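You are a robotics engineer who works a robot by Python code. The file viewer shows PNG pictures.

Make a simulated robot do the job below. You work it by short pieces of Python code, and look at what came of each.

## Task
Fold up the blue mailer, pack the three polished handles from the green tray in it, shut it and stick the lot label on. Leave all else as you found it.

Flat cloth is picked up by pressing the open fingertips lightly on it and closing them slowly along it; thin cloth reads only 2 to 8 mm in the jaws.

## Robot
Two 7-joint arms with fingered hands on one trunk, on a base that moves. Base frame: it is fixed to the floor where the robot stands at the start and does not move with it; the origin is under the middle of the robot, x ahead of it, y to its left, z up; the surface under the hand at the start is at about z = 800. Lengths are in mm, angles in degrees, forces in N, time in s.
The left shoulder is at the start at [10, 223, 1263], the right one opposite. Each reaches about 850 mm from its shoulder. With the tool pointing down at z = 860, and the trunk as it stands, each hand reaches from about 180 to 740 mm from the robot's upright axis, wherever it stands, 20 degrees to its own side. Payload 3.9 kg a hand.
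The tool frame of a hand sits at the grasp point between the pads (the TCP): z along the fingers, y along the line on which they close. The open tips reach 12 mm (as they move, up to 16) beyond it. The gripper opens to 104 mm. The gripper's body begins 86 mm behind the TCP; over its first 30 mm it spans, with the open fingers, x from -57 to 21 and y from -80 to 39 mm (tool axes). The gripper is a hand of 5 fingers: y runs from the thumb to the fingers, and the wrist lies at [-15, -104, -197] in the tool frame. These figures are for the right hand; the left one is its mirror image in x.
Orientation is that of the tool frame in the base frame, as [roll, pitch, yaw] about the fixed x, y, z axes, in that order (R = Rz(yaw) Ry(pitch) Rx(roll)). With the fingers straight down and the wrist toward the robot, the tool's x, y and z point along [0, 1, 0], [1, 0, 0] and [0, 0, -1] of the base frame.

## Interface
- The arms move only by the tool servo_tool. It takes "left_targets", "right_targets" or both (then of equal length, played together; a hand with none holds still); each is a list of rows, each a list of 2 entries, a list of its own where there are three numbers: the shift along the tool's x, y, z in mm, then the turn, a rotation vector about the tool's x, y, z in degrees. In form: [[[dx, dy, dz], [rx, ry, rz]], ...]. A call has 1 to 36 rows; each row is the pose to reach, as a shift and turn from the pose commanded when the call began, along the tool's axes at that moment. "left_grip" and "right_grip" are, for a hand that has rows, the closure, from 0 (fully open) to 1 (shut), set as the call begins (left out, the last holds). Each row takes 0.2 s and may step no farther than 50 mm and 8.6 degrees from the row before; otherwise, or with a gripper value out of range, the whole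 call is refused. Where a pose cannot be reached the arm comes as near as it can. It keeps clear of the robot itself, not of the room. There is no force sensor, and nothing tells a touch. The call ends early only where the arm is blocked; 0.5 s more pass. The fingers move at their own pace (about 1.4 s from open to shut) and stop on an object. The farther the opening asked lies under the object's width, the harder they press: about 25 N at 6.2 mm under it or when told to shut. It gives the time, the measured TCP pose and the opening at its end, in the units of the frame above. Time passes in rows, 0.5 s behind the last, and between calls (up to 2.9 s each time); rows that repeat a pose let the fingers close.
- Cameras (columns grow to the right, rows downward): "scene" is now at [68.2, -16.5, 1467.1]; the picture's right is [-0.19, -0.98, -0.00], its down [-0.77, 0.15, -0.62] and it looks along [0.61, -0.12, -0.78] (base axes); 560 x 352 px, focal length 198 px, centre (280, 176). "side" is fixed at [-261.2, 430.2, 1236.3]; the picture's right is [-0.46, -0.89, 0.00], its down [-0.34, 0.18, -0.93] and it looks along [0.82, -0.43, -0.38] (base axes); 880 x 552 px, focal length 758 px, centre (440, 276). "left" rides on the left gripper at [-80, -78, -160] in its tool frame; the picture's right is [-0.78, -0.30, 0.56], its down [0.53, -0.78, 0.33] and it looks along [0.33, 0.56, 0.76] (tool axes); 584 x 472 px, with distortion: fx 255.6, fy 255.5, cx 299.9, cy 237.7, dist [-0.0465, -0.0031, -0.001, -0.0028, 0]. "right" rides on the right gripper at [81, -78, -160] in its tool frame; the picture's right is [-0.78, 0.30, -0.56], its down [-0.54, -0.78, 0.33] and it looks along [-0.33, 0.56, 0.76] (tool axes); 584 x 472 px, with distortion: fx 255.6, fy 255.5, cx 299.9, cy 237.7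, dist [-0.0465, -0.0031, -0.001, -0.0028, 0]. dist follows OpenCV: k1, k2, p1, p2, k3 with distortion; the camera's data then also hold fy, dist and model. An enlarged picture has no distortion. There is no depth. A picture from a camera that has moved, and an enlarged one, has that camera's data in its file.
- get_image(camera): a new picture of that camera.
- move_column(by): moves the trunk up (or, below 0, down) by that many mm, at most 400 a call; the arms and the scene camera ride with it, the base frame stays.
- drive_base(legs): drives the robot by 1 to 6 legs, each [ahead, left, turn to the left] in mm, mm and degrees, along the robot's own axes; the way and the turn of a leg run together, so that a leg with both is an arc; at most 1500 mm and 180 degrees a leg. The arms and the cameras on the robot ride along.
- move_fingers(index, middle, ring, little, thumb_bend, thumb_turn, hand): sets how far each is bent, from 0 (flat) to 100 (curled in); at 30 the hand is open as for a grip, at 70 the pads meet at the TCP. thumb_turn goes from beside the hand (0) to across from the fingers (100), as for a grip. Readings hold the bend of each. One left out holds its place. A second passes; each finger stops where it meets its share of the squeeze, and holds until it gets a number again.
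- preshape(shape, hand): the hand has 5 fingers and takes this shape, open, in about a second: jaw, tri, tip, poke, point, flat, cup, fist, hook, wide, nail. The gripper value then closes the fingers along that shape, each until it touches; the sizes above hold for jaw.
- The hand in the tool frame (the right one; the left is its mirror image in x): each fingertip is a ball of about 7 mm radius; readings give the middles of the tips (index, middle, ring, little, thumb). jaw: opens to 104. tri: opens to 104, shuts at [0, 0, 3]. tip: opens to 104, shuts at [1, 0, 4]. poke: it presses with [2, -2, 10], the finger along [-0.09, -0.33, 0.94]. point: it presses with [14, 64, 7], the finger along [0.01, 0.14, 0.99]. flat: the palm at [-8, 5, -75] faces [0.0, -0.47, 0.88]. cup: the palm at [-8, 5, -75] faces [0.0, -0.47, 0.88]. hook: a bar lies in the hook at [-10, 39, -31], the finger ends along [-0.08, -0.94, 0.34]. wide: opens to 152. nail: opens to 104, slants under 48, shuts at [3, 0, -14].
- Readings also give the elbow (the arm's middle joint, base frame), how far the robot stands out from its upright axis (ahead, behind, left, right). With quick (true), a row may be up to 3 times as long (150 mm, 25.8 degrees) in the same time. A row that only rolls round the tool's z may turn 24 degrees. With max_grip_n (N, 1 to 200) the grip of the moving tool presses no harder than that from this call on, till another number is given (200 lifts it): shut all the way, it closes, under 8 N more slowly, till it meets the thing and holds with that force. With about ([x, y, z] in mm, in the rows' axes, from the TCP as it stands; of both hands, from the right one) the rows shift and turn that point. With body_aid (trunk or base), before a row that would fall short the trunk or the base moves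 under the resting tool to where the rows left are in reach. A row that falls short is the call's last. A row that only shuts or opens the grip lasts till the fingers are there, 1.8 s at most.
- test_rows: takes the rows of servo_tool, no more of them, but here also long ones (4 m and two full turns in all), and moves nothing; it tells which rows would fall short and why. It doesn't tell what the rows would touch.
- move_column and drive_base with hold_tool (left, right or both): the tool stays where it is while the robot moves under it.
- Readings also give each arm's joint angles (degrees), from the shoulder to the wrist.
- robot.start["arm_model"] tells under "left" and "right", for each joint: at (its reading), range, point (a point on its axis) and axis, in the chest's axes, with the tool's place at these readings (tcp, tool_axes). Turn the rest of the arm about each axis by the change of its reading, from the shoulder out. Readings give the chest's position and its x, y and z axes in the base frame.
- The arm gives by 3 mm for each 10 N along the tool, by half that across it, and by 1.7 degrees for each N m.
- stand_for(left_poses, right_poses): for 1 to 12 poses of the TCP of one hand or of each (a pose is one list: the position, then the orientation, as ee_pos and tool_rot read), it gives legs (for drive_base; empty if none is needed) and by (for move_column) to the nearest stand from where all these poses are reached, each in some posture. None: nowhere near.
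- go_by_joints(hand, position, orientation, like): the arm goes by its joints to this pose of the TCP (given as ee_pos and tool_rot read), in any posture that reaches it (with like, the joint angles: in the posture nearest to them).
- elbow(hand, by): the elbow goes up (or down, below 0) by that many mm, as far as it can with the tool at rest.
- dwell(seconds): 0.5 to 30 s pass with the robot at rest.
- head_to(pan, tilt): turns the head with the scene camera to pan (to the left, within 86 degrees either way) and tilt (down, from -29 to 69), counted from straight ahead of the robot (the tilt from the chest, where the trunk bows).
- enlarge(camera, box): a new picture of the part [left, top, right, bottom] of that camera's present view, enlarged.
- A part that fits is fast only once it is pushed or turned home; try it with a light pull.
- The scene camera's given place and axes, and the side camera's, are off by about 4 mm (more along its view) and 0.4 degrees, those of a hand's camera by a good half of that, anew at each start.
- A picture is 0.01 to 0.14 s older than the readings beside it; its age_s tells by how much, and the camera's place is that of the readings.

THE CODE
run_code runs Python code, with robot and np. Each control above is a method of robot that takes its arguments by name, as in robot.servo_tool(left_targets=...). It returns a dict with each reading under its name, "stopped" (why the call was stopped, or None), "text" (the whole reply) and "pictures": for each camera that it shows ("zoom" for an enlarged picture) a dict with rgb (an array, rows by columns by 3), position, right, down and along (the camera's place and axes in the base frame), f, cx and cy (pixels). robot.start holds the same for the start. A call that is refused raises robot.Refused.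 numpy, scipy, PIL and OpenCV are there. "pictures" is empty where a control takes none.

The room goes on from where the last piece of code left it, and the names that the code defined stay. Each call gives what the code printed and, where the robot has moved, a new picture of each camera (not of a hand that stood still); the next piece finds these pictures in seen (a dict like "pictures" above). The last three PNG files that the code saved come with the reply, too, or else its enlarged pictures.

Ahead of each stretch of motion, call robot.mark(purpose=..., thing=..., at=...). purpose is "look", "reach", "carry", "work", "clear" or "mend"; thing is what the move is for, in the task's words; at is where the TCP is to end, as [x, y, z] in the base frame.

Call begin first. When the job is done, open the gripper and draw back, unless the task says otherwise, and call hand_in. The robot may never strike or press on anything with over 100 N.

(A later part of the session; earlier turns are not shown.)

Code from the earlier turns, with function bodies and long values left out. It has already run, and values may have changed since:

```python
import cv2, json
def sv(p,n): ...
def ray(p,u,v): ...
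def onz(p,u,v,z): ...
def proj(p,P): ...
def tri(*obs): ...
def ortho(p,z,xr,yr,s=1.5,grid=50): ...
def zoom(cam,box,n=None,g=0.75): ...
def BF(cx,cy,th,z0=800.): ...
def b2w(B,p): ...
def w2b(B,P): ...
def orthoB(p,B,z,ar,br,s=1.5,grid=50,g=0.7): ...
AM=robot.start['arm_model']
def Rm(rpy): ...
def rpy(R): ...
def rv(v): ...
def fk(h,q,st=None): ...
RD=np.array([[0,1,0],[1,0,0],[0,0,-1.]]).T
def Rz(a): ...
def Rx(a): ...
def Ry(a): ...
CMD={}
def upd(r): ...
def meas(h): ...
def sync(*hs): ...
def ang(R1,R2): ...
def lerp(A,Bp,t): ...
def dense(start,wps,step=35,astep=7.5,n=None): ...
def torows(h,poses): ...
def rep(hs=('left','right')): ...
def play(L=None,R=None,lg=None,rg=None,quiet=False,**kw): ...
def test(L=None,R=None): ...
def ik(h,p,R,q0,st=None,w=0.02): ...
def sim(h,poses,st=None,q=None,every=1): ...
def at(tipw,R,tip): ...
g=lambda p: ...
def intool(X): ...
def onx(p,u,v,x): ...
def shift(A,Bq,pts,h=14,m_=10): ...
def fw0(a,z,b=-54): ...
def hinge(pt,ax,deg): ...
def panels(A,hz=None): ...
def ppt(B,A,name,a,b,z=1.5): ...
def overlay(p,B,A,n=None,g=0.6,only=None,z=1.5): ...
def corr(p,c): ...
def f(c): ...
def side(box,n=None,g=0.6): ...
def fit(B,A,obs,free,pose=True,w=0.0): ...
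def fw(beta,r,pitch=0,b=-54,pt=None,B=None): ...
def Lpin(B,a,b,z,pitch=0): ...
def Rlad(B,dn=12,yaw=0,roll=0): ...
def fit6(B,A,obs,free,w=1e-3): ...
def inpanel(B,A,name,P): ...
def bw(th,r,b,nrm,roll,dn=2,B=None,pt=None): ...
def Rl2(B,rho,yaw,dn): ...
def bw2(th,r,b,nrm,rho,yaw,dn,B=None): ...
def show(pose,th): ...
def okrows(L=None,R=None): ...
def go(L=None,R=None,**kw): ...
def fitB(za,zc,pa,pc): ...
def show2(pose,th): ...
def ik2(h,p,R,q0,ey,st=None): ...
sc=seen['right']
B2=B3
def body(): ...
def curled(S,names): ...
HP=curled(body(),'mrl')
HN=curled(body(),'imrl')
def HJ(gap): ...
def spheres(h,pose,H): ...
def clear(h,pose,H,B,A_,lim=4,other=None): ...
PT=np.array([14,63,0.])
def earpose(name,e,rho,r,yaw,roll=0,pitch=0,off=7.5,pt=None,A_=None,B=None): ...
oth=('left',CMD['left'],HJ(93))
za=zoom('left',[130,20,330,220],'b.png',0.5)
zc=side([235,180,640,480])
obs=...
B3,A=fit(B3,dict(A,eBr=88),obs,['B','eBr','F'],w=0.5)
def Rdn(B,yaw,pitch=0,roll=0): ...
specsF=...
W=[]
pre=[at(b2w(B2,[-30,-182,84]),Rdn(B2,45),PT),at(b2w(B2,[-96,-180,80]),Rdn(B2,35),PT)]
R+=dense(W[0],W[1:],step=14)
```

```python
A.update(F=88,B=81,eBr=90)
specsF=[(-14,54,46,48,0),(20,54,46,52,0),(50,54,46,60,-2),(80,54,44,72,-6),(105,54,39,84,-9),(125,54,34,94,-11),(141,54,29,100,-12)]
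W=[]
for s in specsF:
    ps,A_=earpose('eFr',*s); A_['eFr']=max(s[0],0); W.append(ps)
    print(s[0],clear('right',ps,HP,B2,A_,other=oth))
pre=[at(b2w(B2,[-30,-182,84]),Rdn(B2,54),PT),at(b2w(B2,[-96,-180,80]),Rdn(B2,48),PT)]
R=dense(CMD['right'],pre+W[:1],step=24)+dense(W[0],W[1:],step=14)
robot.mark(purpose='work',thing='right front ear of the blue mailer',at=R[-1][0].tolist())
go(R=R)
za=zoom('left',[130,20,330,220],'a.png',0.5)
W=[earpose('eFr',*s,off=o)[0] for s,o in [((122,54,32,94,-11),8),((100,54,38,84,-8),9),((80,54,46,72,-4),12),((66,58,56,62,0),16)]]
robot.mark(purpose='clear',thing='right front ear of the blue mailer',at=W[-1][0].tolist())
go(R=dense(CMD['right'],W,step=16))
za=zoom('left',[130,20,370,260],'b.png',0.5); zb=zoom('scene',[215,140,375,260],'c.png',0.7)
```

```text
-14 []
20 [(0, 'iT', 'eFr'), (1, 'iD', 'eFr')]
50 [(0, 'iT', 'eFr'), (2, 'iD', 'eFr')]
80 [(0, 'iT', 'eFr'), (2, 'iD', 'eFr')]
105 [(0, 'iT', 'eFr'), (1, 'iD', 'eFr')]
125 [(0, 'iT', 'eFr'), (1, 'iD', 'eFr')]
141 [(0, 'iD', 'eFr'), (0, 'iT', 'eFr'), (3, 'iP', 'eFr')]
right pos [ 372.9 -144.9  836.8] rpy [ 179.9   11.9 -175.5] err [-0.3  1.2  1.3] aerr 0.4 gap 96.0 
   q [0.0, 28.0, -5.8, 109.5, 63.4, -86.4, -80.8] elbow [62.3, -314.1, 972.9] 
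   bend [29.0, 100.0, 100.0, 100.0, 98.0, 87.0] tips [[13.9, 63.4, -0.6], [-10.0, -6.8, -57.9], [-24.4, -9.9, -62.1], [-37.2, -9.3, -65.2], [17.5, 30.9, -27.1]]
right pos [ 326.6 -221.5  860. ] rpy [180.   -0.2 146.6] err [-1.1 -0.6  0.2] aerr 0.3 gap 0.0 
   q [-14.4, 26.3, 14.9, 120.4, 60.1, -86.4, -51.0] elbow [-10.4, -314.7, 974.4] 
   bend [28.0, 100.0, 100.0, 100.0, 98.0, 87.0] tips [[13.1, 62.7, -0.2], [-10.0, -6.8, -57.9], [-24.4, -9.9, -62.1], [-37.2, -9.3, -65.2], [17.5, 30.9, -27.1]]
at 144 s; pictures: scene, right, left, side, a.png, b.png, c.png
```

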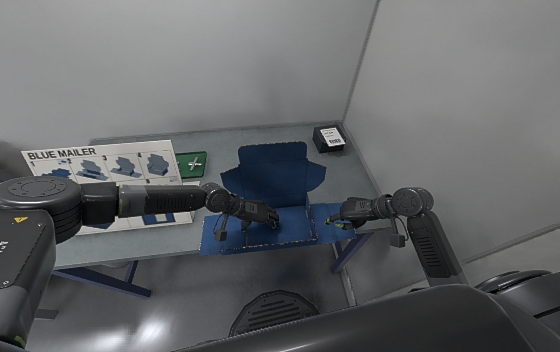

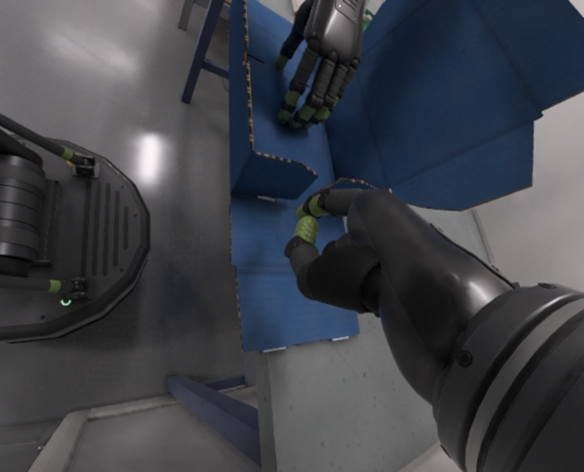

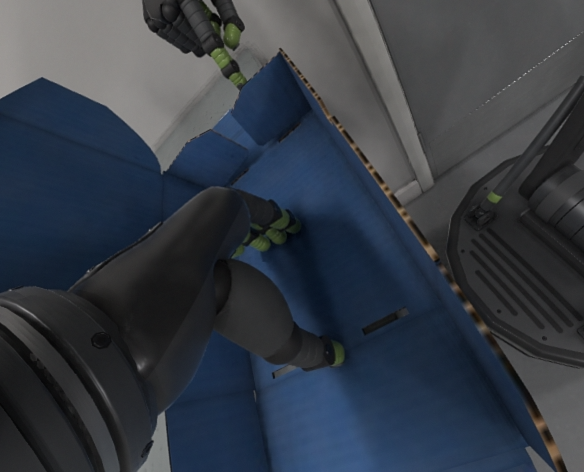

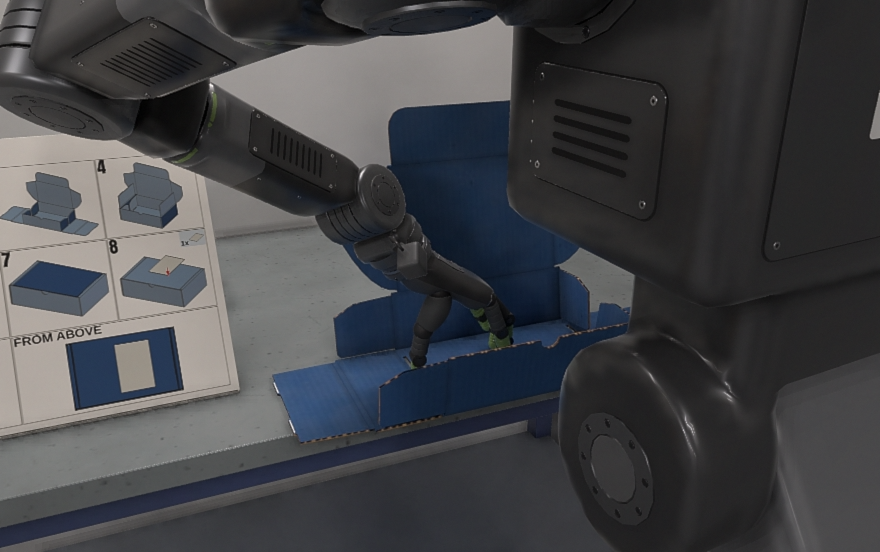

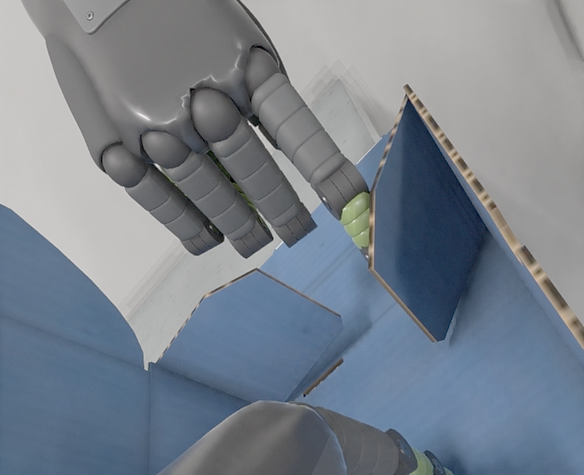

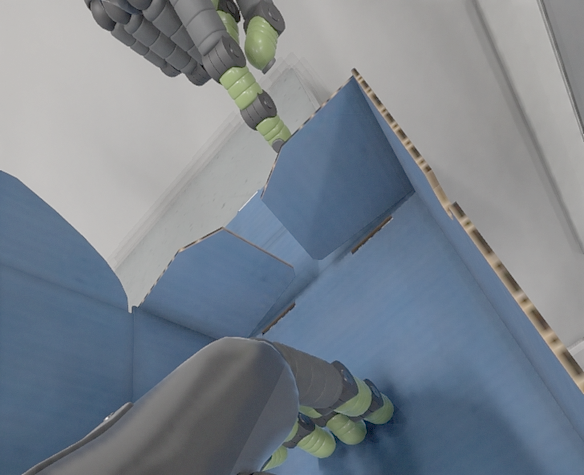

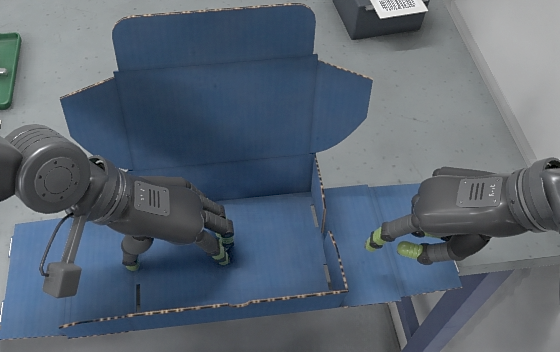

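```python
import inspect
print(HN); print(HP)
rep()
sv(robot.get_image(camera='scene')['pictures']['scene'],'a.png')
ps=side([130,300,560,552],'b.png')
pr=robot.get_image(camera='right')['pictures']['right']; sv(pr,'c.png')
```

```text
{'pa0': (-44, 12, -92, 14), 'pb0': (-44, -12, -108, 15), 'pc0': (-38.2, -36, -126, 19), 'pa1': (-17, 12, -92, 14), 'pb1': (-17, -12, -108, 15), 'pc1': (-16.6, -36, -126, 19), 'pa2': (9, 12, -92, 14), 'pb2': (9, -12, -108, 15), 'pc2': (4.2, -36, -126, 19), 'w1': (-15, -65, -150, 38), 'w2': (-15, -104, -197, 55), 'cam': (84, -84, -170, 26), 'brk': (50, -95, -185, 12), 'iM': (11, 30, -88, 11), 'mM': (-9, 30, -88, 11), 'rM': (-27, 28, -88, 11), 'lM': (-44, 22, -88, 11), 'iP': (6, 26, -41, 9.5), 'iD': (6, 2, -38, 8.5), 'iT': (6, -9, -54, 7.5), 'ip': (6, 28, -65, 9.5), 'mP': (-9, 26, -41, 9.5), 'mD': (-9, 2, -38, 8.5), 'mT': (-9, -9, -54, 7.5), 'mp': (-9, 28, -65, 9.5), 'rP': (-26, 26, -41, 9.5), 'rD': (-26, 2, -38, 8.5), 'rT': (-26, -9, -54, 7.5), 'rp': (-26, 28, -65, 9.5), 'lP': (-41, 26, -41, 9.5), 'lD': (-41, 2, -38, 8.5), 'lT': (-41, -9, -54, 7.5), 'lp': (-41, 28, -65, 9.5), 'tT': (2, -22.5, -14.5, 8.3), 'tI': (0, -44, -17.5, 10), 'tp': (0, -46, -35, 10), 'tM': (0, -48, -52, 12), 't1': (0, -45, -78, 17), 't2': (0, -44, -102, 18)}
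{'pa0': (-44, 12, -92, 14), 'pb0': (-44, -12, -108, 15), 'pc0': (-38.2, -36, -126, 19), 'pa1': (-17, 12, -92, 14), 'pb1': (-17, -12, -108, 15), 'pc1': (-16.6, -36, -126, 19), 'pa2': (9, 12, -92, 14), 'pb2': (9, -12, -108, 15), 'pc2': (4.2, -36, -126, 19), 'w1': (-15, -65, -150, 38), 'w2': (-15, -104, -197, 55), 'cam': (84, -84, -170, 26), 'brk': (50, -95, -185, 12), 'iM': (11, 30, -88, 11), 'mM': (-9, 30, -88, 11), 'rM': (-27, 28, -88, 11), 'lM': (-44, 22, -88, 11), 'mP': (-9, 26, -41, 9.5), 'mD': (-9, 2, -38, 8.5), 'mT': (-9, -9, -54, 7.5), 'mp': (-9, 28, -65, 9.5), 'rP': (-26, 26, -41, 9.5), 'rD': (-26, 2, -38, 8.5), 'rT': (-26, -9, -54, 7.5), 'rp': (-26, 28, -65, 9.5), 'lP': (-41, 26, -41, 9.5), 'lD': (-41, 2, -38, 8.5), 'lT': (-41, -9, -54, 7.5), 'lp': (-41, 28, -65, 9.5), 'iT': (14, 63, 0, 7.5), 'iD': (13, 60, -19, 8.5), 'iP': (12, 54, -43, 9.5), 'ip': (11, 43, -65, 9.5), 'tT': (17.5, 31, -27, 8.5), 'tI': (20, 9, -27, 10), 'tM': (18, -20, -48, 12), 't1': (10, -32, -75, 17), 't2': (3, -42, -100, 18)}
left pos [399.7  55.8 814.5] rpy [179.1  -0.5  -5.3] err [-0.9 -0.7  7. ] aerr 1.0 gap 90.5 
   q [74.8, 24.7, -116.6, 90.9, 103.6, -25.1, -45.1] elbow [337.2, 403.6, 1174.9] 
   bend [33.0, 33.0, 33.0, 34.0, 38.0, 98.0] tips [[-5.6, 55.0, 3.7], [11.5, 55.3, 3.8], [26.8, 55.2, -0.4], [42.4, 52.8, -16.9], [-0.1, -53.2, 3.3]]
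right pos [ 326.6 -221.5  860. ] rpy [180.   -0.2 146.6] err [-1.1 -0.6  0.2] aerr 0.3 gap 0.0 
   q [-14.4, 26.3, 14.9, 120.4, 60.1, -86.4, -51.0] elbow [-10.4, -314.7, 974.4] 
   bend [28.0, 100.0, 100.0, 100.0, 98.0, 87.0] tips [[13.1, 62.7, -0.2], [-10.0, -6.8, -57.9], [-24.4, -9.9, -62.1], [-37.2, -9.3, -65.2], [17.5, 30.9, -27.1]]
at 144 s; pictures: a.png, b.png, c.png
```

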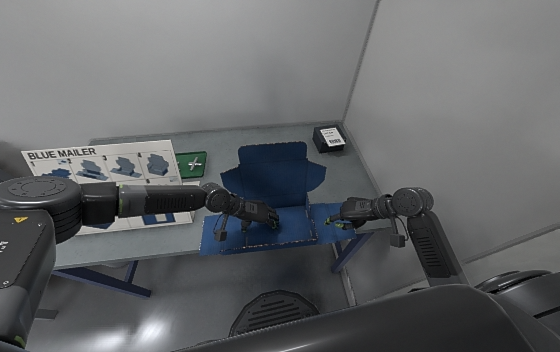

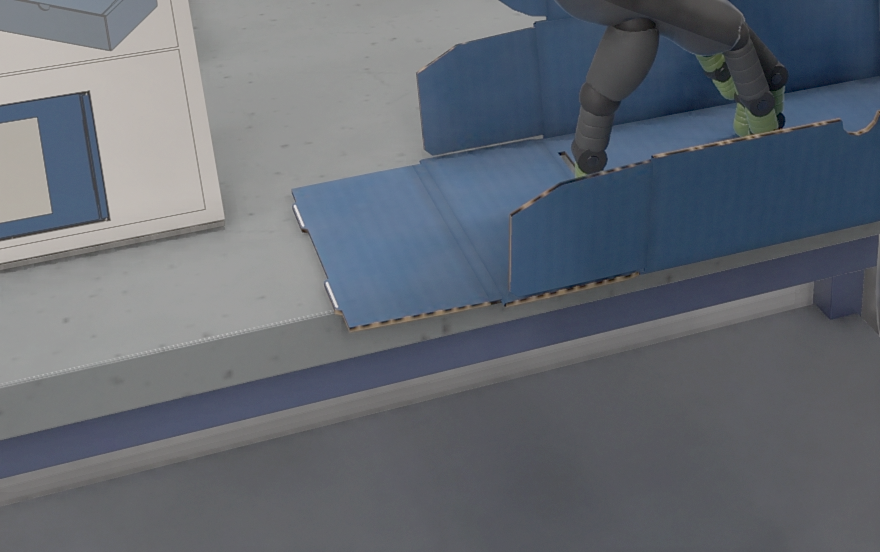

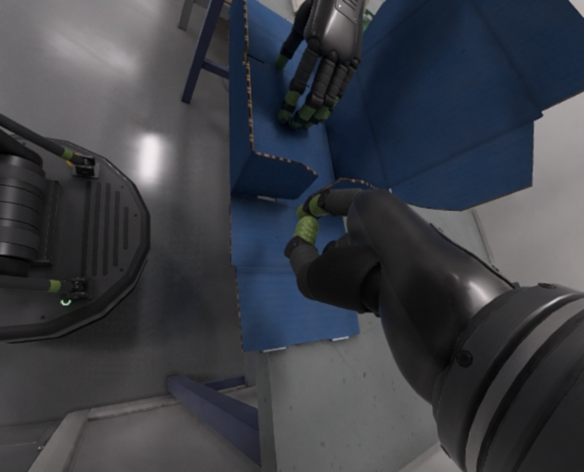

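```python
A.update(eFr=90,eBr=90)
pz=zoom('scene',[190,130,380,270],'a.png',0.6)
pz2=zoom('right',[200,100,420,370],'b.png',0.6)
pl=robot.get_image(camera='left')['pictures']['left']
overlay(pz2,B2,A,'c.png')
print(pz2['rgb'].shape,pz2['position'])
```

```text
(475, 584, 3) [ 217.  -241.5 1019.9]
at 144 s; pictures: a.png, b.png, c.png
```

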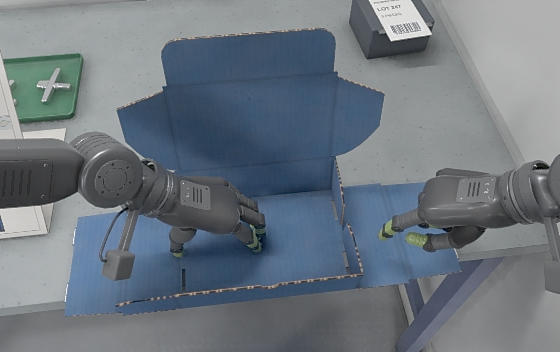

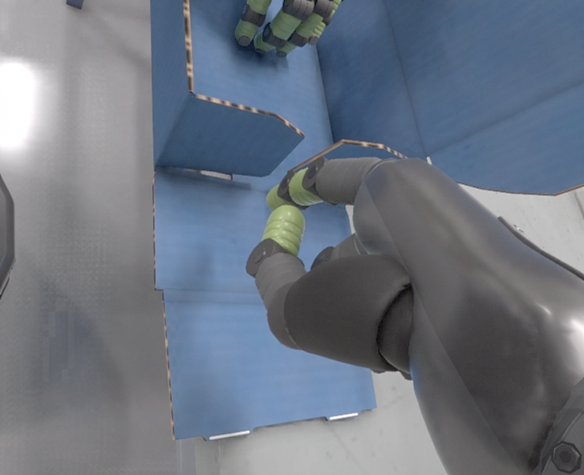

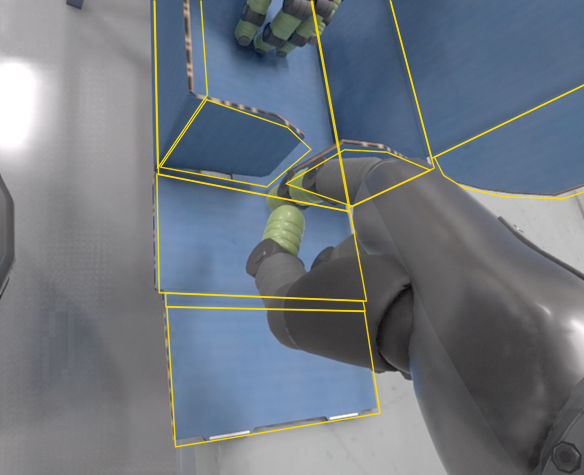

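```python
obs=[(pz2,'F',(-148,-114.5,1.5),np.array([190,94.])),(pz2,'eFr',(-129,-187,1.5),np.array([303,135.])),(pz2,'eFr',(-142,-162,1.5),np.array([277,116.])),
(pz2,'Sr',(-77.5,-189,1.5),np.array([155,289.])),(pz2,'Ir',(-71,-264.5,1.5),np.array([175,440.])),(pz2,'Ir',(71,-264.5,1.5),np.array([376,408.])),(pz2,'Sr',(-77.5,-118,1.5),np.array([155,170.])),
(pz2,'eBr',(142,-162,1.5),np.array([342,143.])),(pz2,'B',(148,-114.5,1.5),np.array([429,160.]))]
Bt,At=fit(B2,A,obs,['F','B','eFr','eBr'])
overlay(pz2,Bt,At,'c.png')
pz3=zoom('scene',[280,190,350,260],'a.png',0.6)
ps=side([320,330,560,480],'b.png'); overlay(ps,B2,At,'b.png')
```

```text
B [395.2  -7.3] -4.96 {'F': 83.1, 'B': 95.0, 'eBr': 98.1, 'lid': 0.0, 'flr': 11.0, 'eFr': 92.0} res mm [0.4, -3.1, 2.4, 0.1, 1.0, -0.9, 0.9, 0.4, -1.0, 2.0, 1.6, 1.5, -0.6, 0.6, 5.6, -0.4, -8.9, -0.8]
at 144 s; pictures: c.png, a.png, b.png
```

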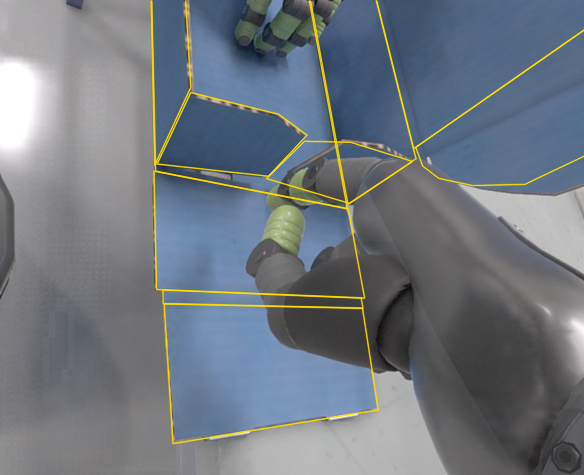

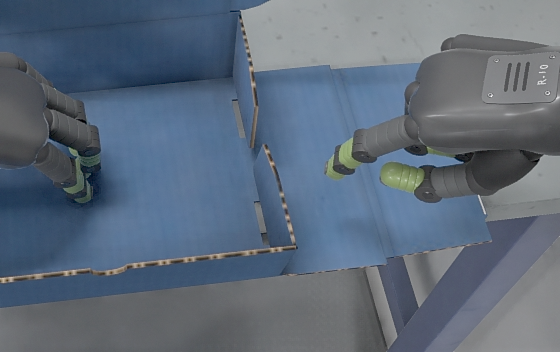

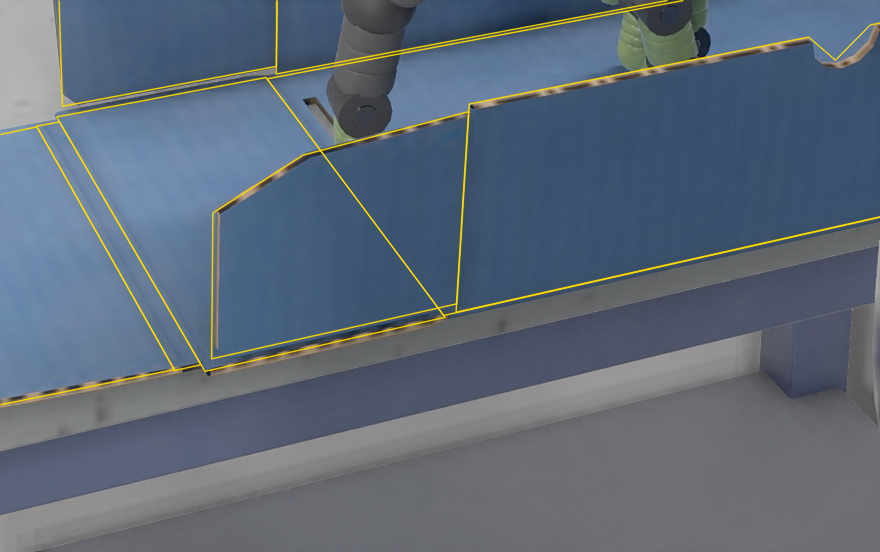

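```python
A.update(F=83.5,B=81,eFr=92,eBr=94)
print(AM['right']['range'])
GAP=56; HG=HJ(GAP); TI=np.array([6,GAP/2+7.5,4.])
def sidepose(n,S,I,ac,r,off,yaw,pitch,roll=0,tip=None,B=None,A0=None):
    B=B or B2; A_=dict(A0 or A); A_['S'+n]=S; A_['I'+n]=I; sb=1 if n=='l' else -1
    t=np.array(TI if tip is None else tip)*[-sb,1,1]
    return at(ppt(B,A_,'I'+n,ac,sb*(196.5+r),-off),Rdn(B,-sb*yaw,pitch,-sb*roll),t),A_
spec=[(0,0,-105,45,-25,25,30),(0,0,-95,45,12,10,45),(0,0,-66,45,24,8,48),(0,0,-66,45,17,8,48),(15,0,-65,45,16,10,48),(35,4,-60,45,13,20,48),(55,10,-48,45,8.5,35,46),(75,16,-36,45,7.5,50,42),(88,30,-28,45,7.5,62,36),(90,50,-22,45,7.5,72,30),(90,75,-20,45,7.5,82,22),(90,100,-20,47,7.5,88,14),(90,120,-20,52,7.5,90,7),(90,135,-20,60,7.5,90,0)]
oth=('left',CMD['left'],HJ(93))
PS=[]
for s in spec:
    p,A_=sidepose('r',*s); PS.append(p)
    print(s,'tcpB',w2b(B2,p[0]).round(0),'thumb',w2b(B2,p[0]+p[1]@np.array([0,-TI[1],2.5])).round(0),clear('right',p,HG,B2,A_,3,oth))
q=sim('right',dense(CMD['right'],PS,30,7.5),every=2)
```

```text
[[-66.0, 170.0], [-23.0, 147.0], [-147.0, 147.0], [2.0, 144.0], [-164.0, 164.0], [-115.0, 115.0], [-172.0, 172.0]]
(0, 0, -105, 45, -25, 25, 30) tcpB [-132. -261.   11.] thumb [-159. -273.   -9.] []
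(0, 0, -95, 45, 12, 10, 45) tcpB [-121. -252.  -34.] thumb [-144. -256.  -61.] []
(0, 0, -66, 45, 24, 8, 48) tcpB [ -92. -251.  -48.] thumb [-113. -254.  -76.] [(0, 'mD', 'Ir'), (1, 'iD', 'Ir')]
(0, 0, -66, 45, 17, 8, 48) tcpB [ -92. -251.  -41.] thumb [-113. -254.  -69.] [(-5, 'mD', 'Ir'), (-3, 'iD', 'Ir')]
(15, 0, -65, 45, 16, 10, 48) tcpB [ -90. -253.   -7.] thumb [-112. -256.  -35.] [(-4, 'iD', 'Ir'), (-3, 'mD', 'Ir')]
(35, 4, -60, 45, 13, 20, 48) tcpB [ -83. -241.   40.] thumb [-104. -249.   12.] [(-6, 'iD', 'Ir')]
(55, 10, -48, 45, 8.5, 35, 46) tcpB [ -67. -212.   80.] thumb [ -86. -225.   53.] [(-2, 'iD', 'Ir'), (1, 'iT', 'Ir')]
(75, 16, -36, 45, 7.5, 50, 42) tcpB [ -50. -172.  103.] thumb [ -66. -191.   77.] [(0, 'iT', 'Ir')]
(88, 30, -28, 45, 7.5, 62, 36) tcpB [ -37. -136.  107.] thumb [ -50. -161.   84.] [(0, 'iT', 'Ir')]
(90, 50, -22, 45, 7.5, 72, 30) tcpB [ -26. -120.  102.] thumb [ -36. -148.   82.] [(0, 'iT', 'Ir')]
(90, 75, -20, 45, 7.5, 82, 22) tcpB [ -19. -107.   91.] thumb [ -23. -139.   75.] [(0, 'iT', 'Ir'), (1, 'mT', 'Ir')]
(90, 100, -20, 47, 7.5, 88, 14) tcpB [ -15. -100.   75.] thumb [ -16. -134.   64.] [(0, 'iT', 'Ir'), (0, 'mT', 'Ir')]
(90, 120, -20, 52, 7.5, 90, 7) tcpB [-14. -97.  59.] thumb [ -14. -132.   52.] [(0, 'iT', 'Ir'), (0, 'mT', 'Ir')]
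(90, 135, -20, 60, 7.5, 90, 0) tcpB [-14. -97.  45.] thumb [ -14. -133.   42.] [(0, 'iT', 'Ir'), (0, 'mT', 'Ir'), (3, 'rT', 'Ir')]
0 tcp [ 314. -227.  852.] q [-21.  22.  20. 122.  61. -80. -55.] e 0.0 0.0 elb [ -47. -292.  976.] wr [ 248. -327. 1041.]
2 tcp [ 288. -238.  837.] q [-32.  12.  29. 122.  67. -69. -64.] e 0.0 0.0 elb [-108. -239.  983.] wr [ 178. -339. 1003.]
4 tcp [ 261. -249.  821.] q [-38.   1.  36. 118.  79. -61. -77.] e 0.0 0.0 elb [-143. -180.  995.] wr [ 112. -341.  961.]
6 tcp [ 244. -256.  801.] q [-38. -10.  41. 111.  93. -58. -94.] e 0.0 0.0 elb [-144. -122.  999.] wr [  62. -326.  910.]
8 tcp [ 252. -250.  770.] q [ -32.  -19.   47.   99.  107.  -59. -114.] e 0.0 0.0 elb [-109.  -72.  989.] wr [  44. -288.  841.]
10 tcp [ 284. -252.  770.] q [ -27.  -20.   47.   95.  109.  -58. -118.] e 0.0 0.0 elb [-84. -68. 978.] wr [  69. -280.  825.]
12 tcp [ 291. -245.  828.] q [ -31.  -15.   44.  107.  105.  -60. -105.] e 0.0 0.0 elb [-107.  -91.  982.] wr [  82. -306.  883.]
14 tcp [ 307. -221.  871.] q [-31.  -6.  39. 113. 100. -64. -92.] e 0.0 0.0 elb [-112. -141.  977.] wr [ 121. -330.  931.]
16 tcp [ 326. -187.  896.] q [-27.   3.  32. 117.  95. -69. -82.] e 0.0 0.0 elb [ -91. -192.  967.] wr [ 176. -336.  969.]
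18 tcp [ 344. -150.  906.] q [-20.  11.  24. 117.  88. -74. -73.] e 0.0 0.0 elb [ -49. -235.  958.] wr [ 238. -323. 1000.]
20 tcp [ 360. -126.  902.] q [-11.  18.  14. 113.  83. -81. -68.] e 0.0 0.0 elb [   6. -269.  956.] wr [ 300. -306. 1021.]
22 tcp [ 370. -113.  887.] q [ -1.  22.   4. 109.  78. -87. -67.] e 0.0 0.0 elb [  56. -288.  961.] wr [ 350. -279. 1036.]
24 tcp [ 374. -105.  860.] q [  5.  23.  -6. 107.  67. -91. -65.] e 0.0 0.0 elb [  90. -291.  965.] wr [ 378. -235. 1042.]
25 tcp [ 374. -105.  845.] q [  6.  23. -11. 107.  59. -92. -62.] e 0.0 0.0 elb [  97. -289.  966.] wr [ 380. -210. 1042.]
at 144 s; pictures: none, as the robot has not moved
```

```python
def densify(H,pairs,k=4):
    H=dict(H)
    for a,b in pairs:
        for i in range(1,k): H[a+b+str(i)]=tuple(np.array(H[a],float)+(np.array(H[b],float)-np.array(H[a],float))*i/k)
    return H
HPd=densify(HP,[('iT','iD'),('iD','iP')],6)
def mind(h,pose,H,B,A_,name):
    n,C,r=spheres(h,pose,H); T,poly=panels(A_)[name]
    Q=(np.c_[w2b(B,C),np.ones(len(C))]@np.linalg.inv(T).T)[:,:3]; P=np.array(poly,np.float32)
    d=[np.hypot(max(0,-cv2.pointPolygonTest(P,(float(q[0]),float(q[1])),True)),max(0,abs(q[2]-1.5)-1.5))-r[i] for i,q in enumerate(Q)]
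    return min(d),n[int(np.argmin(d))]
def liftpose(n,S,I,ac,r,yaw,pitch,extra=0,B=None,A0=None):
    h='left' if n=='l' else 'right'
    for off in np.arange(40,6,-0.5):
        p,A_=sidepose(n,S,I,ac,r,off,yaw,pitch,tip=PT,B=B,A0=A0); d,w=mind(h,p,HPd,B or B2,A_,'I'+n)
        if d<0.3: break
    p,A_=sidepose(n,S,I,ac,r,off+extra,yaw,pitch,tip=PT,B=B,A0=A0)
    return p,A_,off,w
pre=[sidepose('r',0,0,-100,35,-22,32,24,tip=PT)[0],sidepose('r',0,0,-92,40,16,22,38,tip=PT)[0]]
p,A_,off,w=liftpose('r',0,0,-66,40,22,38,extra=6); pre.append(p); print(off,w,w2b(B2,p[0]+p[1]@PT))
lift=[]
for s in [(0,0,-66,40,22,38),(15,0,-65,40,24,38),(35,4,-61,41,32,38),(55,10,-50,42,45,36),(75,16,-36,44,58,32),(88,28,-26,45,68,27)]:
    p,A_,off,w=liftpose('r',*s); lift.append(p); print(s,off,w,w2b(B2,p[0]+p[1]@PT).round(0),clear('right',p,HP,B2,A_,5,oth))
R1=dense(CMD['right'],pre,30,7.5)
for p in R1: print(w2b(B2,p[0]+p[1]@PT).round(0),clear('right',p,HPd,B2,A,8))
q=sim('right',R1+dense(pre[-1],lift,30,7.5),every=2)
test(R=R1+dense(pre[-1],lift,30,7.5))
```

```text
18.5 iD [ -66.  -236.5  -24.5]
(0, 0, -66, 40, 22, 38) 18.5 iD [ -66. -236.  -18.] [(0, 'iD', 'Ir')]
(15, 0, -65, 40, 24, 38) 17.5 iD [ -65. -238.   14.] [(0, 'iD', 'Ir')]
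(35, 4, -61, 41, 32, 38) 13.5 iDiP1 [ -61. -224.   61.] [(0, 'iD', 'Ir')]
(55, 10, -50, 42, 45, 36) 7.5 iT [ -50. -189.  101.] [(0, 'iT', 'Ir'), (3, 'iD', 'Ir')]
(75, 16, -36, 44, 58, 32) 7.5 iT [ -36. -146.  122.] [(0, 'iT', 'Ir')]
(88, 28, -26, 45, 68, 27) 7.5 iT [ -26. -108.  125.] [(0, 'iT', 'Ir')]
[ -44. -167.   53.] []
[ -55. -180.   46.] []
[ -67. -194.   39.] []
[ -80. -208.   32.] []
[ -93. -223.   26.] []
[ -98. -232.   15.] []
[ -95. -234.   -0.] []
[ -92. -236.  -16.] []
[ -66. -236.  -24.] [(5, 'iD', 'Ir'), (5, 'iDiP1', 'Ir'), (5, 'iDiP2', 'Ir'), (6, 'iTiD5', 'Ir'), (7, 'iDiP3', 'Ir'), (8, 'iTiD4', 'Ir')]
0 tcp [ 310. -230.  848.] q [-22.  22.  21. 121.  62. -80. -56.] e 0.0 0.0 elb [ -49. -293.  978.] wr [ 246. -330. 1038.]
2 tcp [ 276. -247.  825.] q [-33.  12.  30. 120.  69. -70. -67.] e 0.0 0.0 elb [-112. -243.  987.] wr [ 171. -350.  994.]
4 tcp [ 241. -265.  802.] q [-38.   2.  38. 114.  82. -64. -81.] e 0.0 0.0 elb [-145. -190.  998.] wr [ 100. -361.  947.]
6 tcp [ 237. -266.  766.] q [ -35.   -6.   43.  102.   95.  -62. -100.] e 0.0 0.0 elb [-131. -143.  988.] wr [  61. -349.  877.]
8 tcp [ 267. -267.  737.] q [ -28.   -8.   44.   91.  100.  -62. -110.] e 0.0 0.0 elb [ -96. -134.  969.] wr [  76. -340.  828.]
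10 tcp [ 273. -266.  796.] q [-31.  -4.  42. 102.  98. -64. -98.] e 0.0 0.0 elb [-114. -152.  977.] wr [  90. -358.  887.]
12 tcp [ 292. -246.  848.] q [-31.   4.  39. 110.  95. -69. -87.] e 0.0 0.0 elb [-110. -198.  977.] wr [ 134. -374.  943.]
14 tcp [ 320. -212.  882.] q [-25.  13.  31. 114.  91. -75. -77.] e 0.0 0.0 elb [ -74. -250.  971.] wr [ 203. -370.  990.]
16 tcp [ 348. -171.  897.] q [-15.  21.  20. 114.  85. -81. -68.] e 0.0 0.0 elb [ -14. -286.  966.] wr [ 278. -340. 1025.]
every row is in reach
right fingertips at the last pose, as now bent (base frame): [[362.0, -115.0, 925.0], [342.0, -204.0, 945.0], [354.0, -215.0, 947.0], [364.0, -222.0, 951.0], [339.0, -149.0, 935.0]]
at 144 s; pictures: scene, side
```

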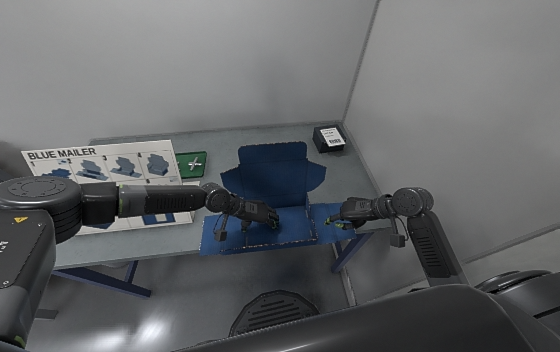

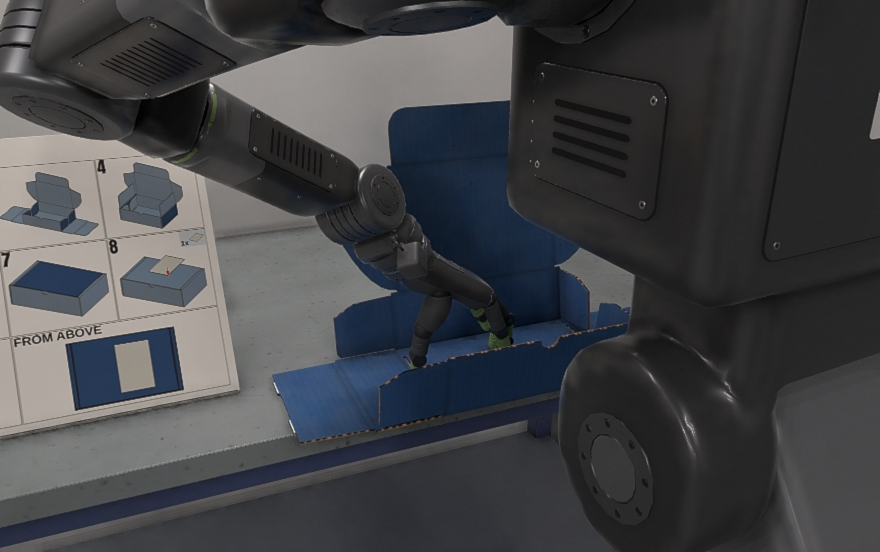

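```python
pre=[sidepose('r',0,0,-100,22,-22,26,24,tip=PT)[0],sidepose('r',0,0,-92,34,16,14,38,tip=PT)[0]]
p,A_,off,w=liftpose('r',0,0,-66,36,14,38,extra=6); pre.append(p)
lift=[]
for s in [(0,0,-66,36,14,38),(15,0,-65,36,15,38),(35,4,-62,38,21,38),(55,10,-53,40,35,37),(75,16,-39,43,52,33),(88,28,-27,45,66,27)]:
    p,A_,off,w=liftpose('r',*s); lift.append(p); print(s,off,w,w2b(B2,p[0]+p[1]@PT).round(0),clear('right',p,HP,B2,A_,5,oth))
R1=dense(CMD['right'],pre,32,8)
for p in R1: print(w2b(B2,p[0]+p[1]@PT).round(0),clear('right',p,HPd,B2,A,5))
q=sim('right',R1+dense(pre[-1],lift,30,7.5),every=2)
robot.mark(purpose='reach',thing='right side panel of the blue mailer',at=pre[-1][0].tolist())
r=go(R=R1)
```

```text
(0, 0, -66, 36, 14, 38) 17.5 iTiD5 [ -66. -232.  -18.] [(0, 'iD', 'Ir')]
(15, 0, -65, 36, 15, 38) 17.0 iD [ -65. -234.   13.] [(0, 'iD', 'Ir')]
(35, 4, -62, 38, 21, 38) 14.5 iD [ -62. -222.   58.] [(0, 'iD', 'Ir')]
(55, 10, -53, 40, 35, 37) 7.5 iT [ -53. -188.   99.] [(0, 'iT', 'Ir'), (1, 'iD', 'Ir')]
(75, 16, -39, 43, 52, 33) 7.5 iT [ -39. -146.  121.] [(0, 'iT', 'Ir')]
(88, 28, -27, 45, 66, 27) 7.5 iT [ -27. -108.  125.] [(0, 'iT', 'Ir')]
[ -43. -164.   53.] []
[ -54. -174.   46.] []
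[ -65. -185.   40.] []
[ -78. -197.   33.] []
[ -91. -210.   27.] []
[ -99. -220.   17.] []
[ -95. -225.    1.] []
[ -92. -230.  -14.] []
[ -66. -232.  -24.] [(4, 'iD', 'Ir'), (4, 'iDiP1', 'Ir')]
0 tcp [ 310. -226.  849.] q [-22.  21.  20. 122.  61. -80. -54.] e 0.0 0.0 elb [ -51. -290.  977.] wr [ 244. -325. 1038.]
2 tcp [ 276. -237.  826.] q [-34.  10.  29. 122.  66. -67. -64.] e 0.0 0.0 elb [-119. -231.  988.] wr [ 167. -334.  996.]
4 tcp [ 241. -248.  804.] q [-41.  -1.  35. 118.  78. -58. -78.] e 0.0 0.0 elb [-156. -168. 1005.] wr [  94. -331.  950.]
6 tcp [ 234. -252.  768.] q [-38. -11.  41. 106.  94. -55. -99.] e 0.0 0.0 elb [-142. -112.  999.] wr [  51. -313.  882.]
8 tcp [ 264. -256.  738.] q [ -30.  -14.   43.   94.  102.  -55. -111.] e 0.0 0.0 elb [-103.  -99.  978.] wr [  65. -303.  829.]
10 tcp [ 268. -255.  797.] q [-34. -12.  41. 107.  97. -56. -99.] e 0.0 0.0 elb [-126. -110.  989.] wr [  73. -315.  888.]
12 tcp [ 284. -237.  847.] q [-35.  -4.  38. 115.  93. -61. -87.] e 0.0 0.0 elb [-131. -155.  987.] wr [ 107. -337.  941.]
14 tcp [ 307. -212.  876.] q [-31.   7.  33. 118.  90. -68. -78.] e 0.0 0.0 elb [-106. -214.  977.] wr [ 165. -350.  979.]
16 tcp [ 333. -185.  892.] q [-22.  17.  25. 117.  86. -75. -70.] e 0.0 0.0 elb [ -56. -266.  969.] wr [ 233. -346. 1011.]
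17 tcp [ 345. -170.  897.] q [-16.  21.  20. 115.  84. -78. -67.] e 0.0 0.0 elb [ -24. -286.  967.] wr [ 270. -337. 1025.]
right pos [ 263.2 -255.1  737.3] rpy [141.8  -0.2  98.7] err [-0.4  1.4 -0.4] aerr 0.3 gap 0.0 
   q [-39.0, -1.2, 26.7, 94.6, 121.8, -39.9, -119.6] elbow [-146.6, -165.1, 995.8] 
   bend [29.0, 100.0, 100.0, 100.0, 98.0, 87.0] tips [[13.1, 62.7, -0.2], [-10.0, -6.8, -57.9], [-24.4, -9.9, -62.1], [-37.2, -9.3, -65.2], [17.5, 30.9, -27.1]]
at 147 s; pictures: scene, right, left, side
```

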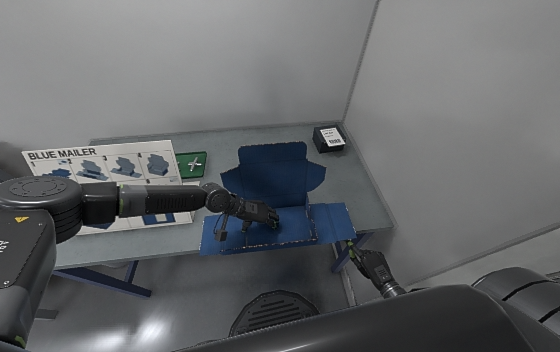

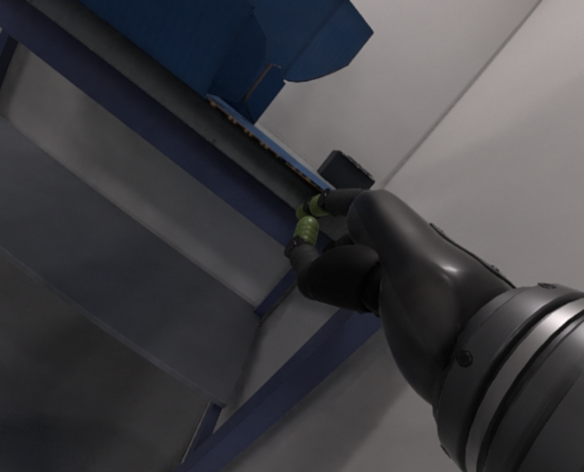

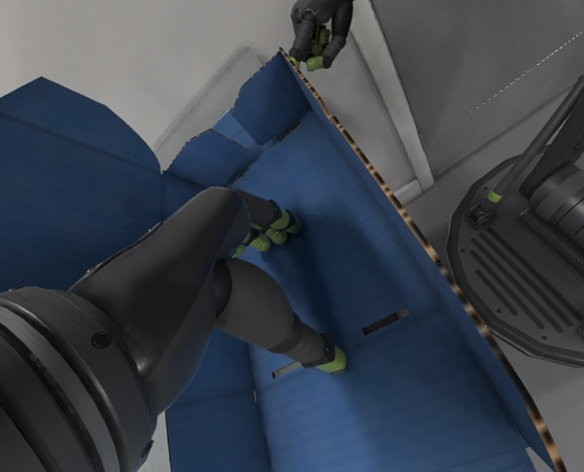

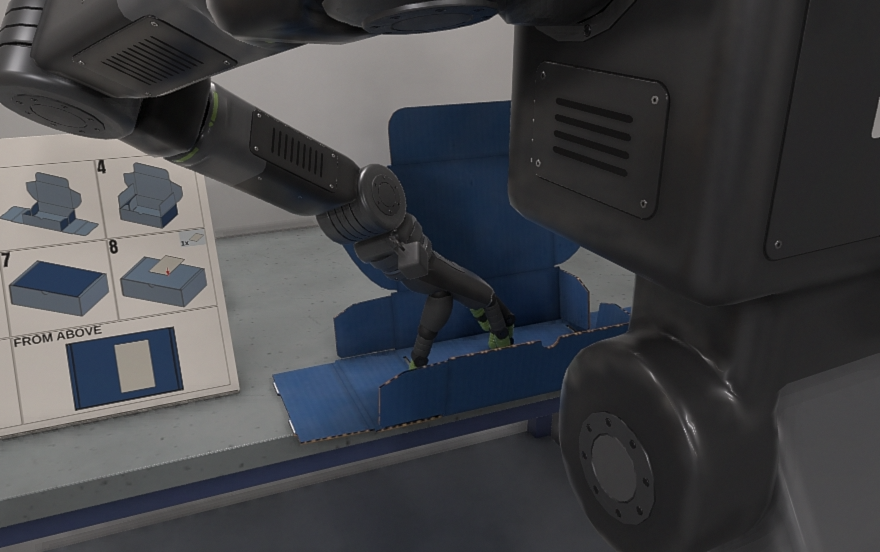

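```python
pz=zoom('scene',[320,205,380,275],'a.png',0.6); overlay(pz,B2,A,'a.png',only=['Sr','Ir','Tr'])
pz2=zoom('right',[260,130,380,250],'b.png',0.6)
R2=dense(CMD['right'],lift,22,7.5)
q=sim('right',R2,every=2)
```

```text
0 tcp [ 264. -257.  759.] q [ -41.    0.   26.  100.  121.  -38. -116.] e 0.0 0.0 elb [-159. -174. 1006.] wr [  66. -305.  850.]
2 tcp [ 269. -255.  800.] q [ -46.    6.   24.  108.  118.  -35. -108.] e 0.0 0.0 elb [-175. -204. 1023.] wr [  74. -316.  891.]
4 tcp [ 280. -242.  837.] q [-48.  15.  22. 114. 116. -34. -99.] e 0.0 0.0 elb [-176. -255. 1038.] wr [  97. -332.  930.]
6 tcp [ 298. -222.  867.] q [-46.  27.  19. 117. 113. -36. -89.] e 0.0 0.0 elb [-150. -319. 1050.] wr [ 139. -346.  965.]
8 tcp [ 321. -198.  888.] q [-39.  40.  14. 118. 109. -40. -79.] e 0.0 0.0 elb [ -94. -380. 1059.] wr [ 201. -352.  998.]
10 tcp [ 345. -170.  897.] q [-23.  50.   2. 115. 104. -46. -70.] e 0.0 0.0 elb [ -21. -416. 1064.] wr [ 270. -337. 1025.]
at 147 s; pictures: a.png, b.png
```

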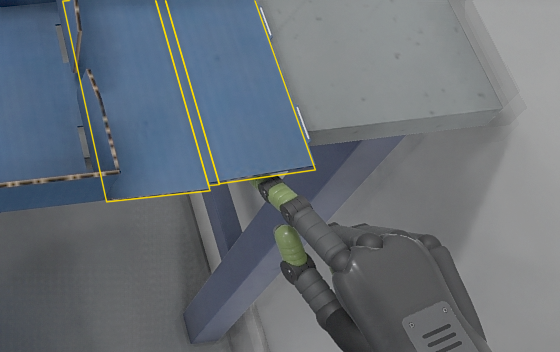

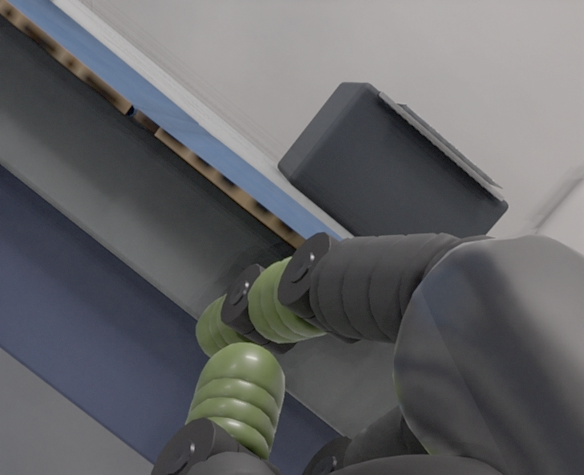

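```python
robot.mark(purpose='work',thing='right side wall of the blue mailer',at=R2[-1][0].tolist())
r=go(R=R2[:6]); rep(['left'])
q=sim('right',R2[6:],every=2)
```

```text
right pos [ 286.7 -233.4  854.2] rpy [142.9  -0.3 117.5] err [-0.8 -0.3  0.1] aerr 0.3 gap 0.0 
   q [-48.0, 20.8, 21.1, 116.5, 114.8, -34.7, -94.1] elbow [-168.7, -288.2, 1042.9] 
   bend [28.0, 100.0, 100.0, 100.0, 98.0, 87.0] tips [[14.4, 64.4, -0.2], [-10.0, -6.8, -57.9], [-24.4, -9.9, -62.1], [-37.2, -9.3, -65.2], [17.5, 30.9, -27.1]]
left pos [400.3  55.3 814.3] rpy [179.1  -0.3  -5.1] err [-0.3 -1.2  6.8] aerr 1.0 gap 94.1 
   q [74.9, 24.6, -116.8, 90.9, 103.3, -24.9, -44.6] elbow [339.4, 406.1, 1178.1] 
   bend [33.0, 33.0, 33.0, 34.0, 34.0, 98.0] tips [[-5.6, 55.0, 3.7], [11.5, 55.3, 3.8], [26.8, 55.2, -0.4], [42.4, 52.8, -16.9], [-0.4, -56.4, 3.3]]
0 tcp [ 298. -222.  867.] q [-46.  28.  19. 118. 113. -35. -89.] e 0.0 0.0 elb [-151. -323. 1050.] wr [ 139. -346.  965.]
2 tcp [ 321. -198.  888.] q [-38.  41.  13. 118. 109. -39. -79.] e 0.0 0.0 elb [ -94. -384. 1060.] wr [ 201. -352.  998.]
4 tcp [ 345. -170.  897.] q [-23.  51.   1. 115. 104. -46. -70.] e 0.0 0.0 elb [ -20. -419. 1064.] wr [ 270. -337. 1025.]
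at 148 s; pictures: scene, right, side
```

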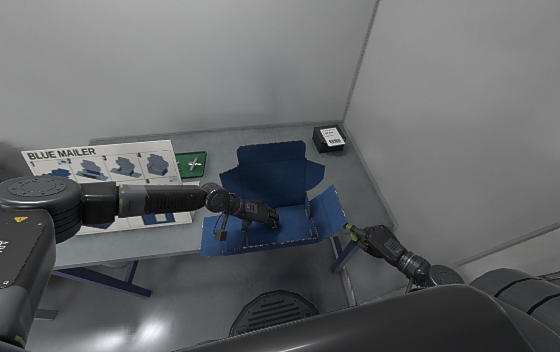

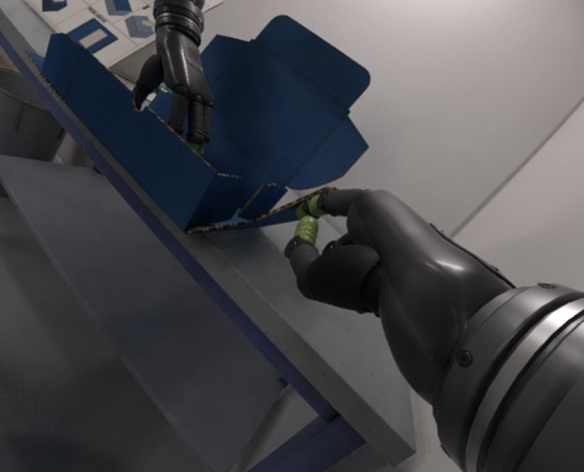

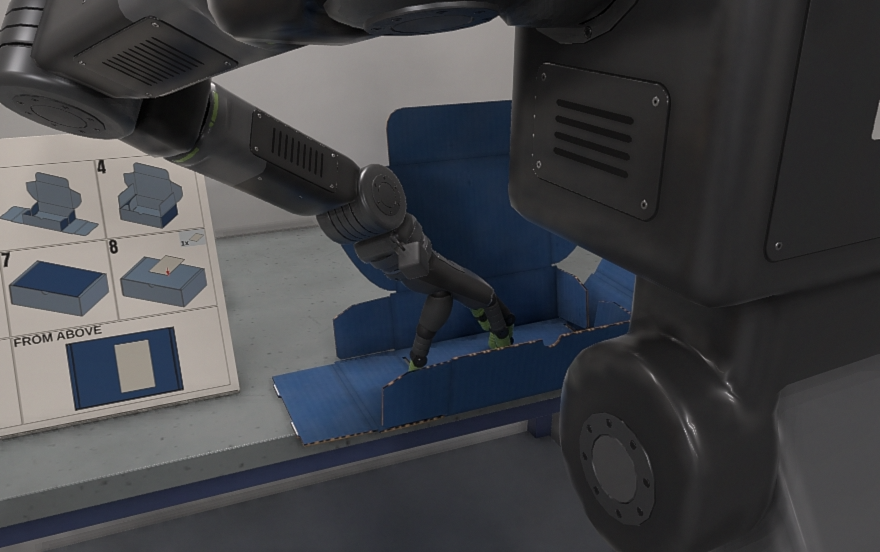

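```python
At=dict(A,Sr=38,Ir=6)
pz=zoom('scene',[270,170,380,260],'a.png',0.6); overlay(pz,B2,At,'a.png')
pz2=zoom('right',[160,140,350,280],'b.png',0.5)
ps=side([260,240,640,460],'c.png'); overlay(ps,B2,At,'c.png')
```

```text
at 148 s; pictures: a.png, b.png, c.png
```

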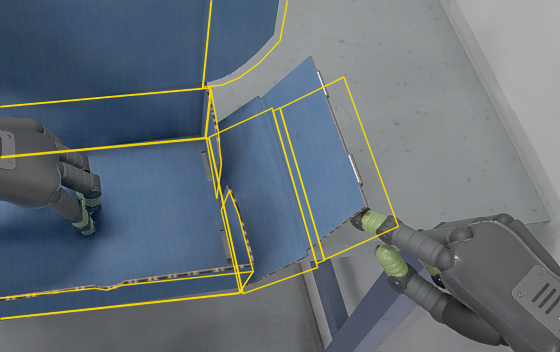

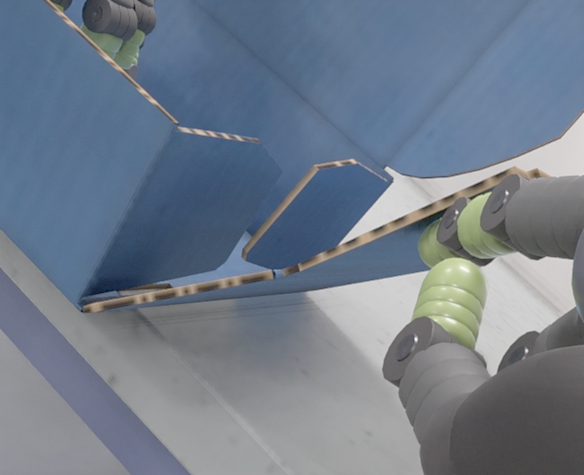

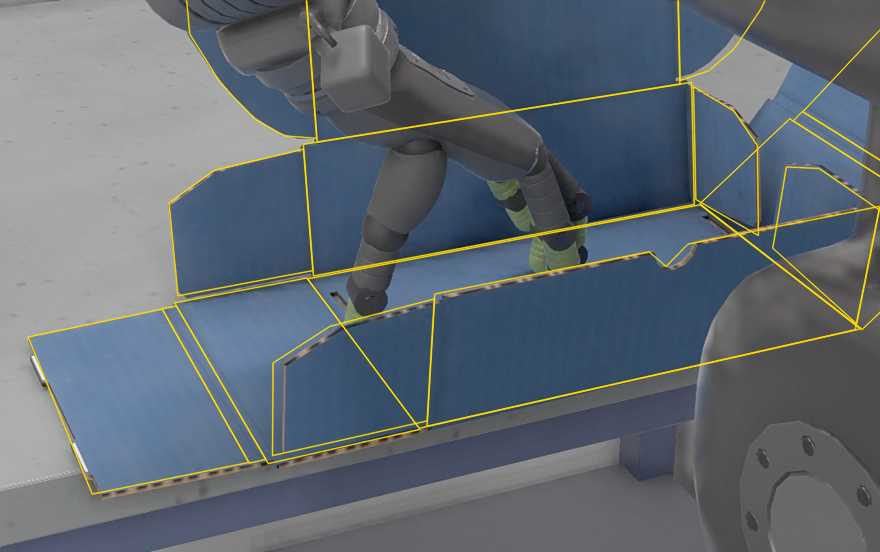

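```python
r=upd(robot.elbow(hand='right',by=-65)); rep(['right'])
q=sim('right',R2[6:],every=2)
obs=[(ps,'Il',(-71,264.5,1.5),np.array([101,494.])),(ps,'Il',(71,264.5,1.5),np.array([27,339.])),(ps,'Sl',(-77.5,189,1.5),np.array([277,464.])),(ps,'eBl',(142,162,1.5),np.array([213,172.])),(ps,'B',(148,-114.5,1.5),np.array([688,84.])),(ps,'B',(148,114.5,1.5),np.array([303,147.])),
(pz,'Ir',(71,-264.5,1.5),np.array([311,56.])),(pz,'Sr',(77.5,-189,1.5),np.array([260,96.])),(pz,'Sr',(-77.5,-189,1.5),np.array([305,254.])),(pz,'F',(-148,-114.5,1.5),np.array([254,266.]))]
Bt,At=fit(B2,At,obs,['F','B','Sr','Ir'])
```

```text
right pos [ 286.  -234.4  853.7] rpy [142.6  -0.3 117.4] err [-1.5 -1.3 -0.4] aerr 0.4 gap 96.3 
   q [-33.8, -3.5, 39.1, 116.2, 92.0, -64.0, -85.2] elbow [-123.8, -153.6, 981.8] 
   bend [29.0, 100.0, 100.0, 100.0, 98.0, 87.0] tips [[14.0, 63.0, -0.4], [-10.0, -6.8, -57.9], [-24.4, -9.9, -62.1], [-37.2, -9.3, -65.2], [17.5, 30.9, -27.1]]
0 tcp [ 298. -222.  867.] q [-32.   1.  37. 117.  90. -67. -81.] e 0.0 0.0 elb [-115. -182.  977.] wr [ 139. -346.  965.]
2 tcp [ 321. -198.  888.] q [-25.  11.  30. 117.  87. -74. -74.] e 0.0 0.0 elb [ -77. -236.  968.] wr [ 201. -352.  998.]
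4 tcp [ 345. -170.  897.] q [-15.  19.  21. 115.  83. -80. -68.] e 0.0 0.0 elb [ -21. -276.  963.] wr [ 270. -337. 1025.]
B [400.4 -10.2] -3.93 {'F': 82.4, 'B': 84.5, 'eBr': 94.0, 'lid': 0.0, 'flr': 11.0, 'eFr': 92.0, 'Sr': 52.3, 'Ir': 11.3} res mm [-1.0, 0.9, 0.1, 0.4, -1.4, -0.3, 1.0, 0.3, 0.3, -1.8, 0.1, -0.4, 0.2, -0.8, -1.3, 0.1, 1.2, 0.7, 0.7, -0.2]
at 150 s; pictures: scene, right, side
```

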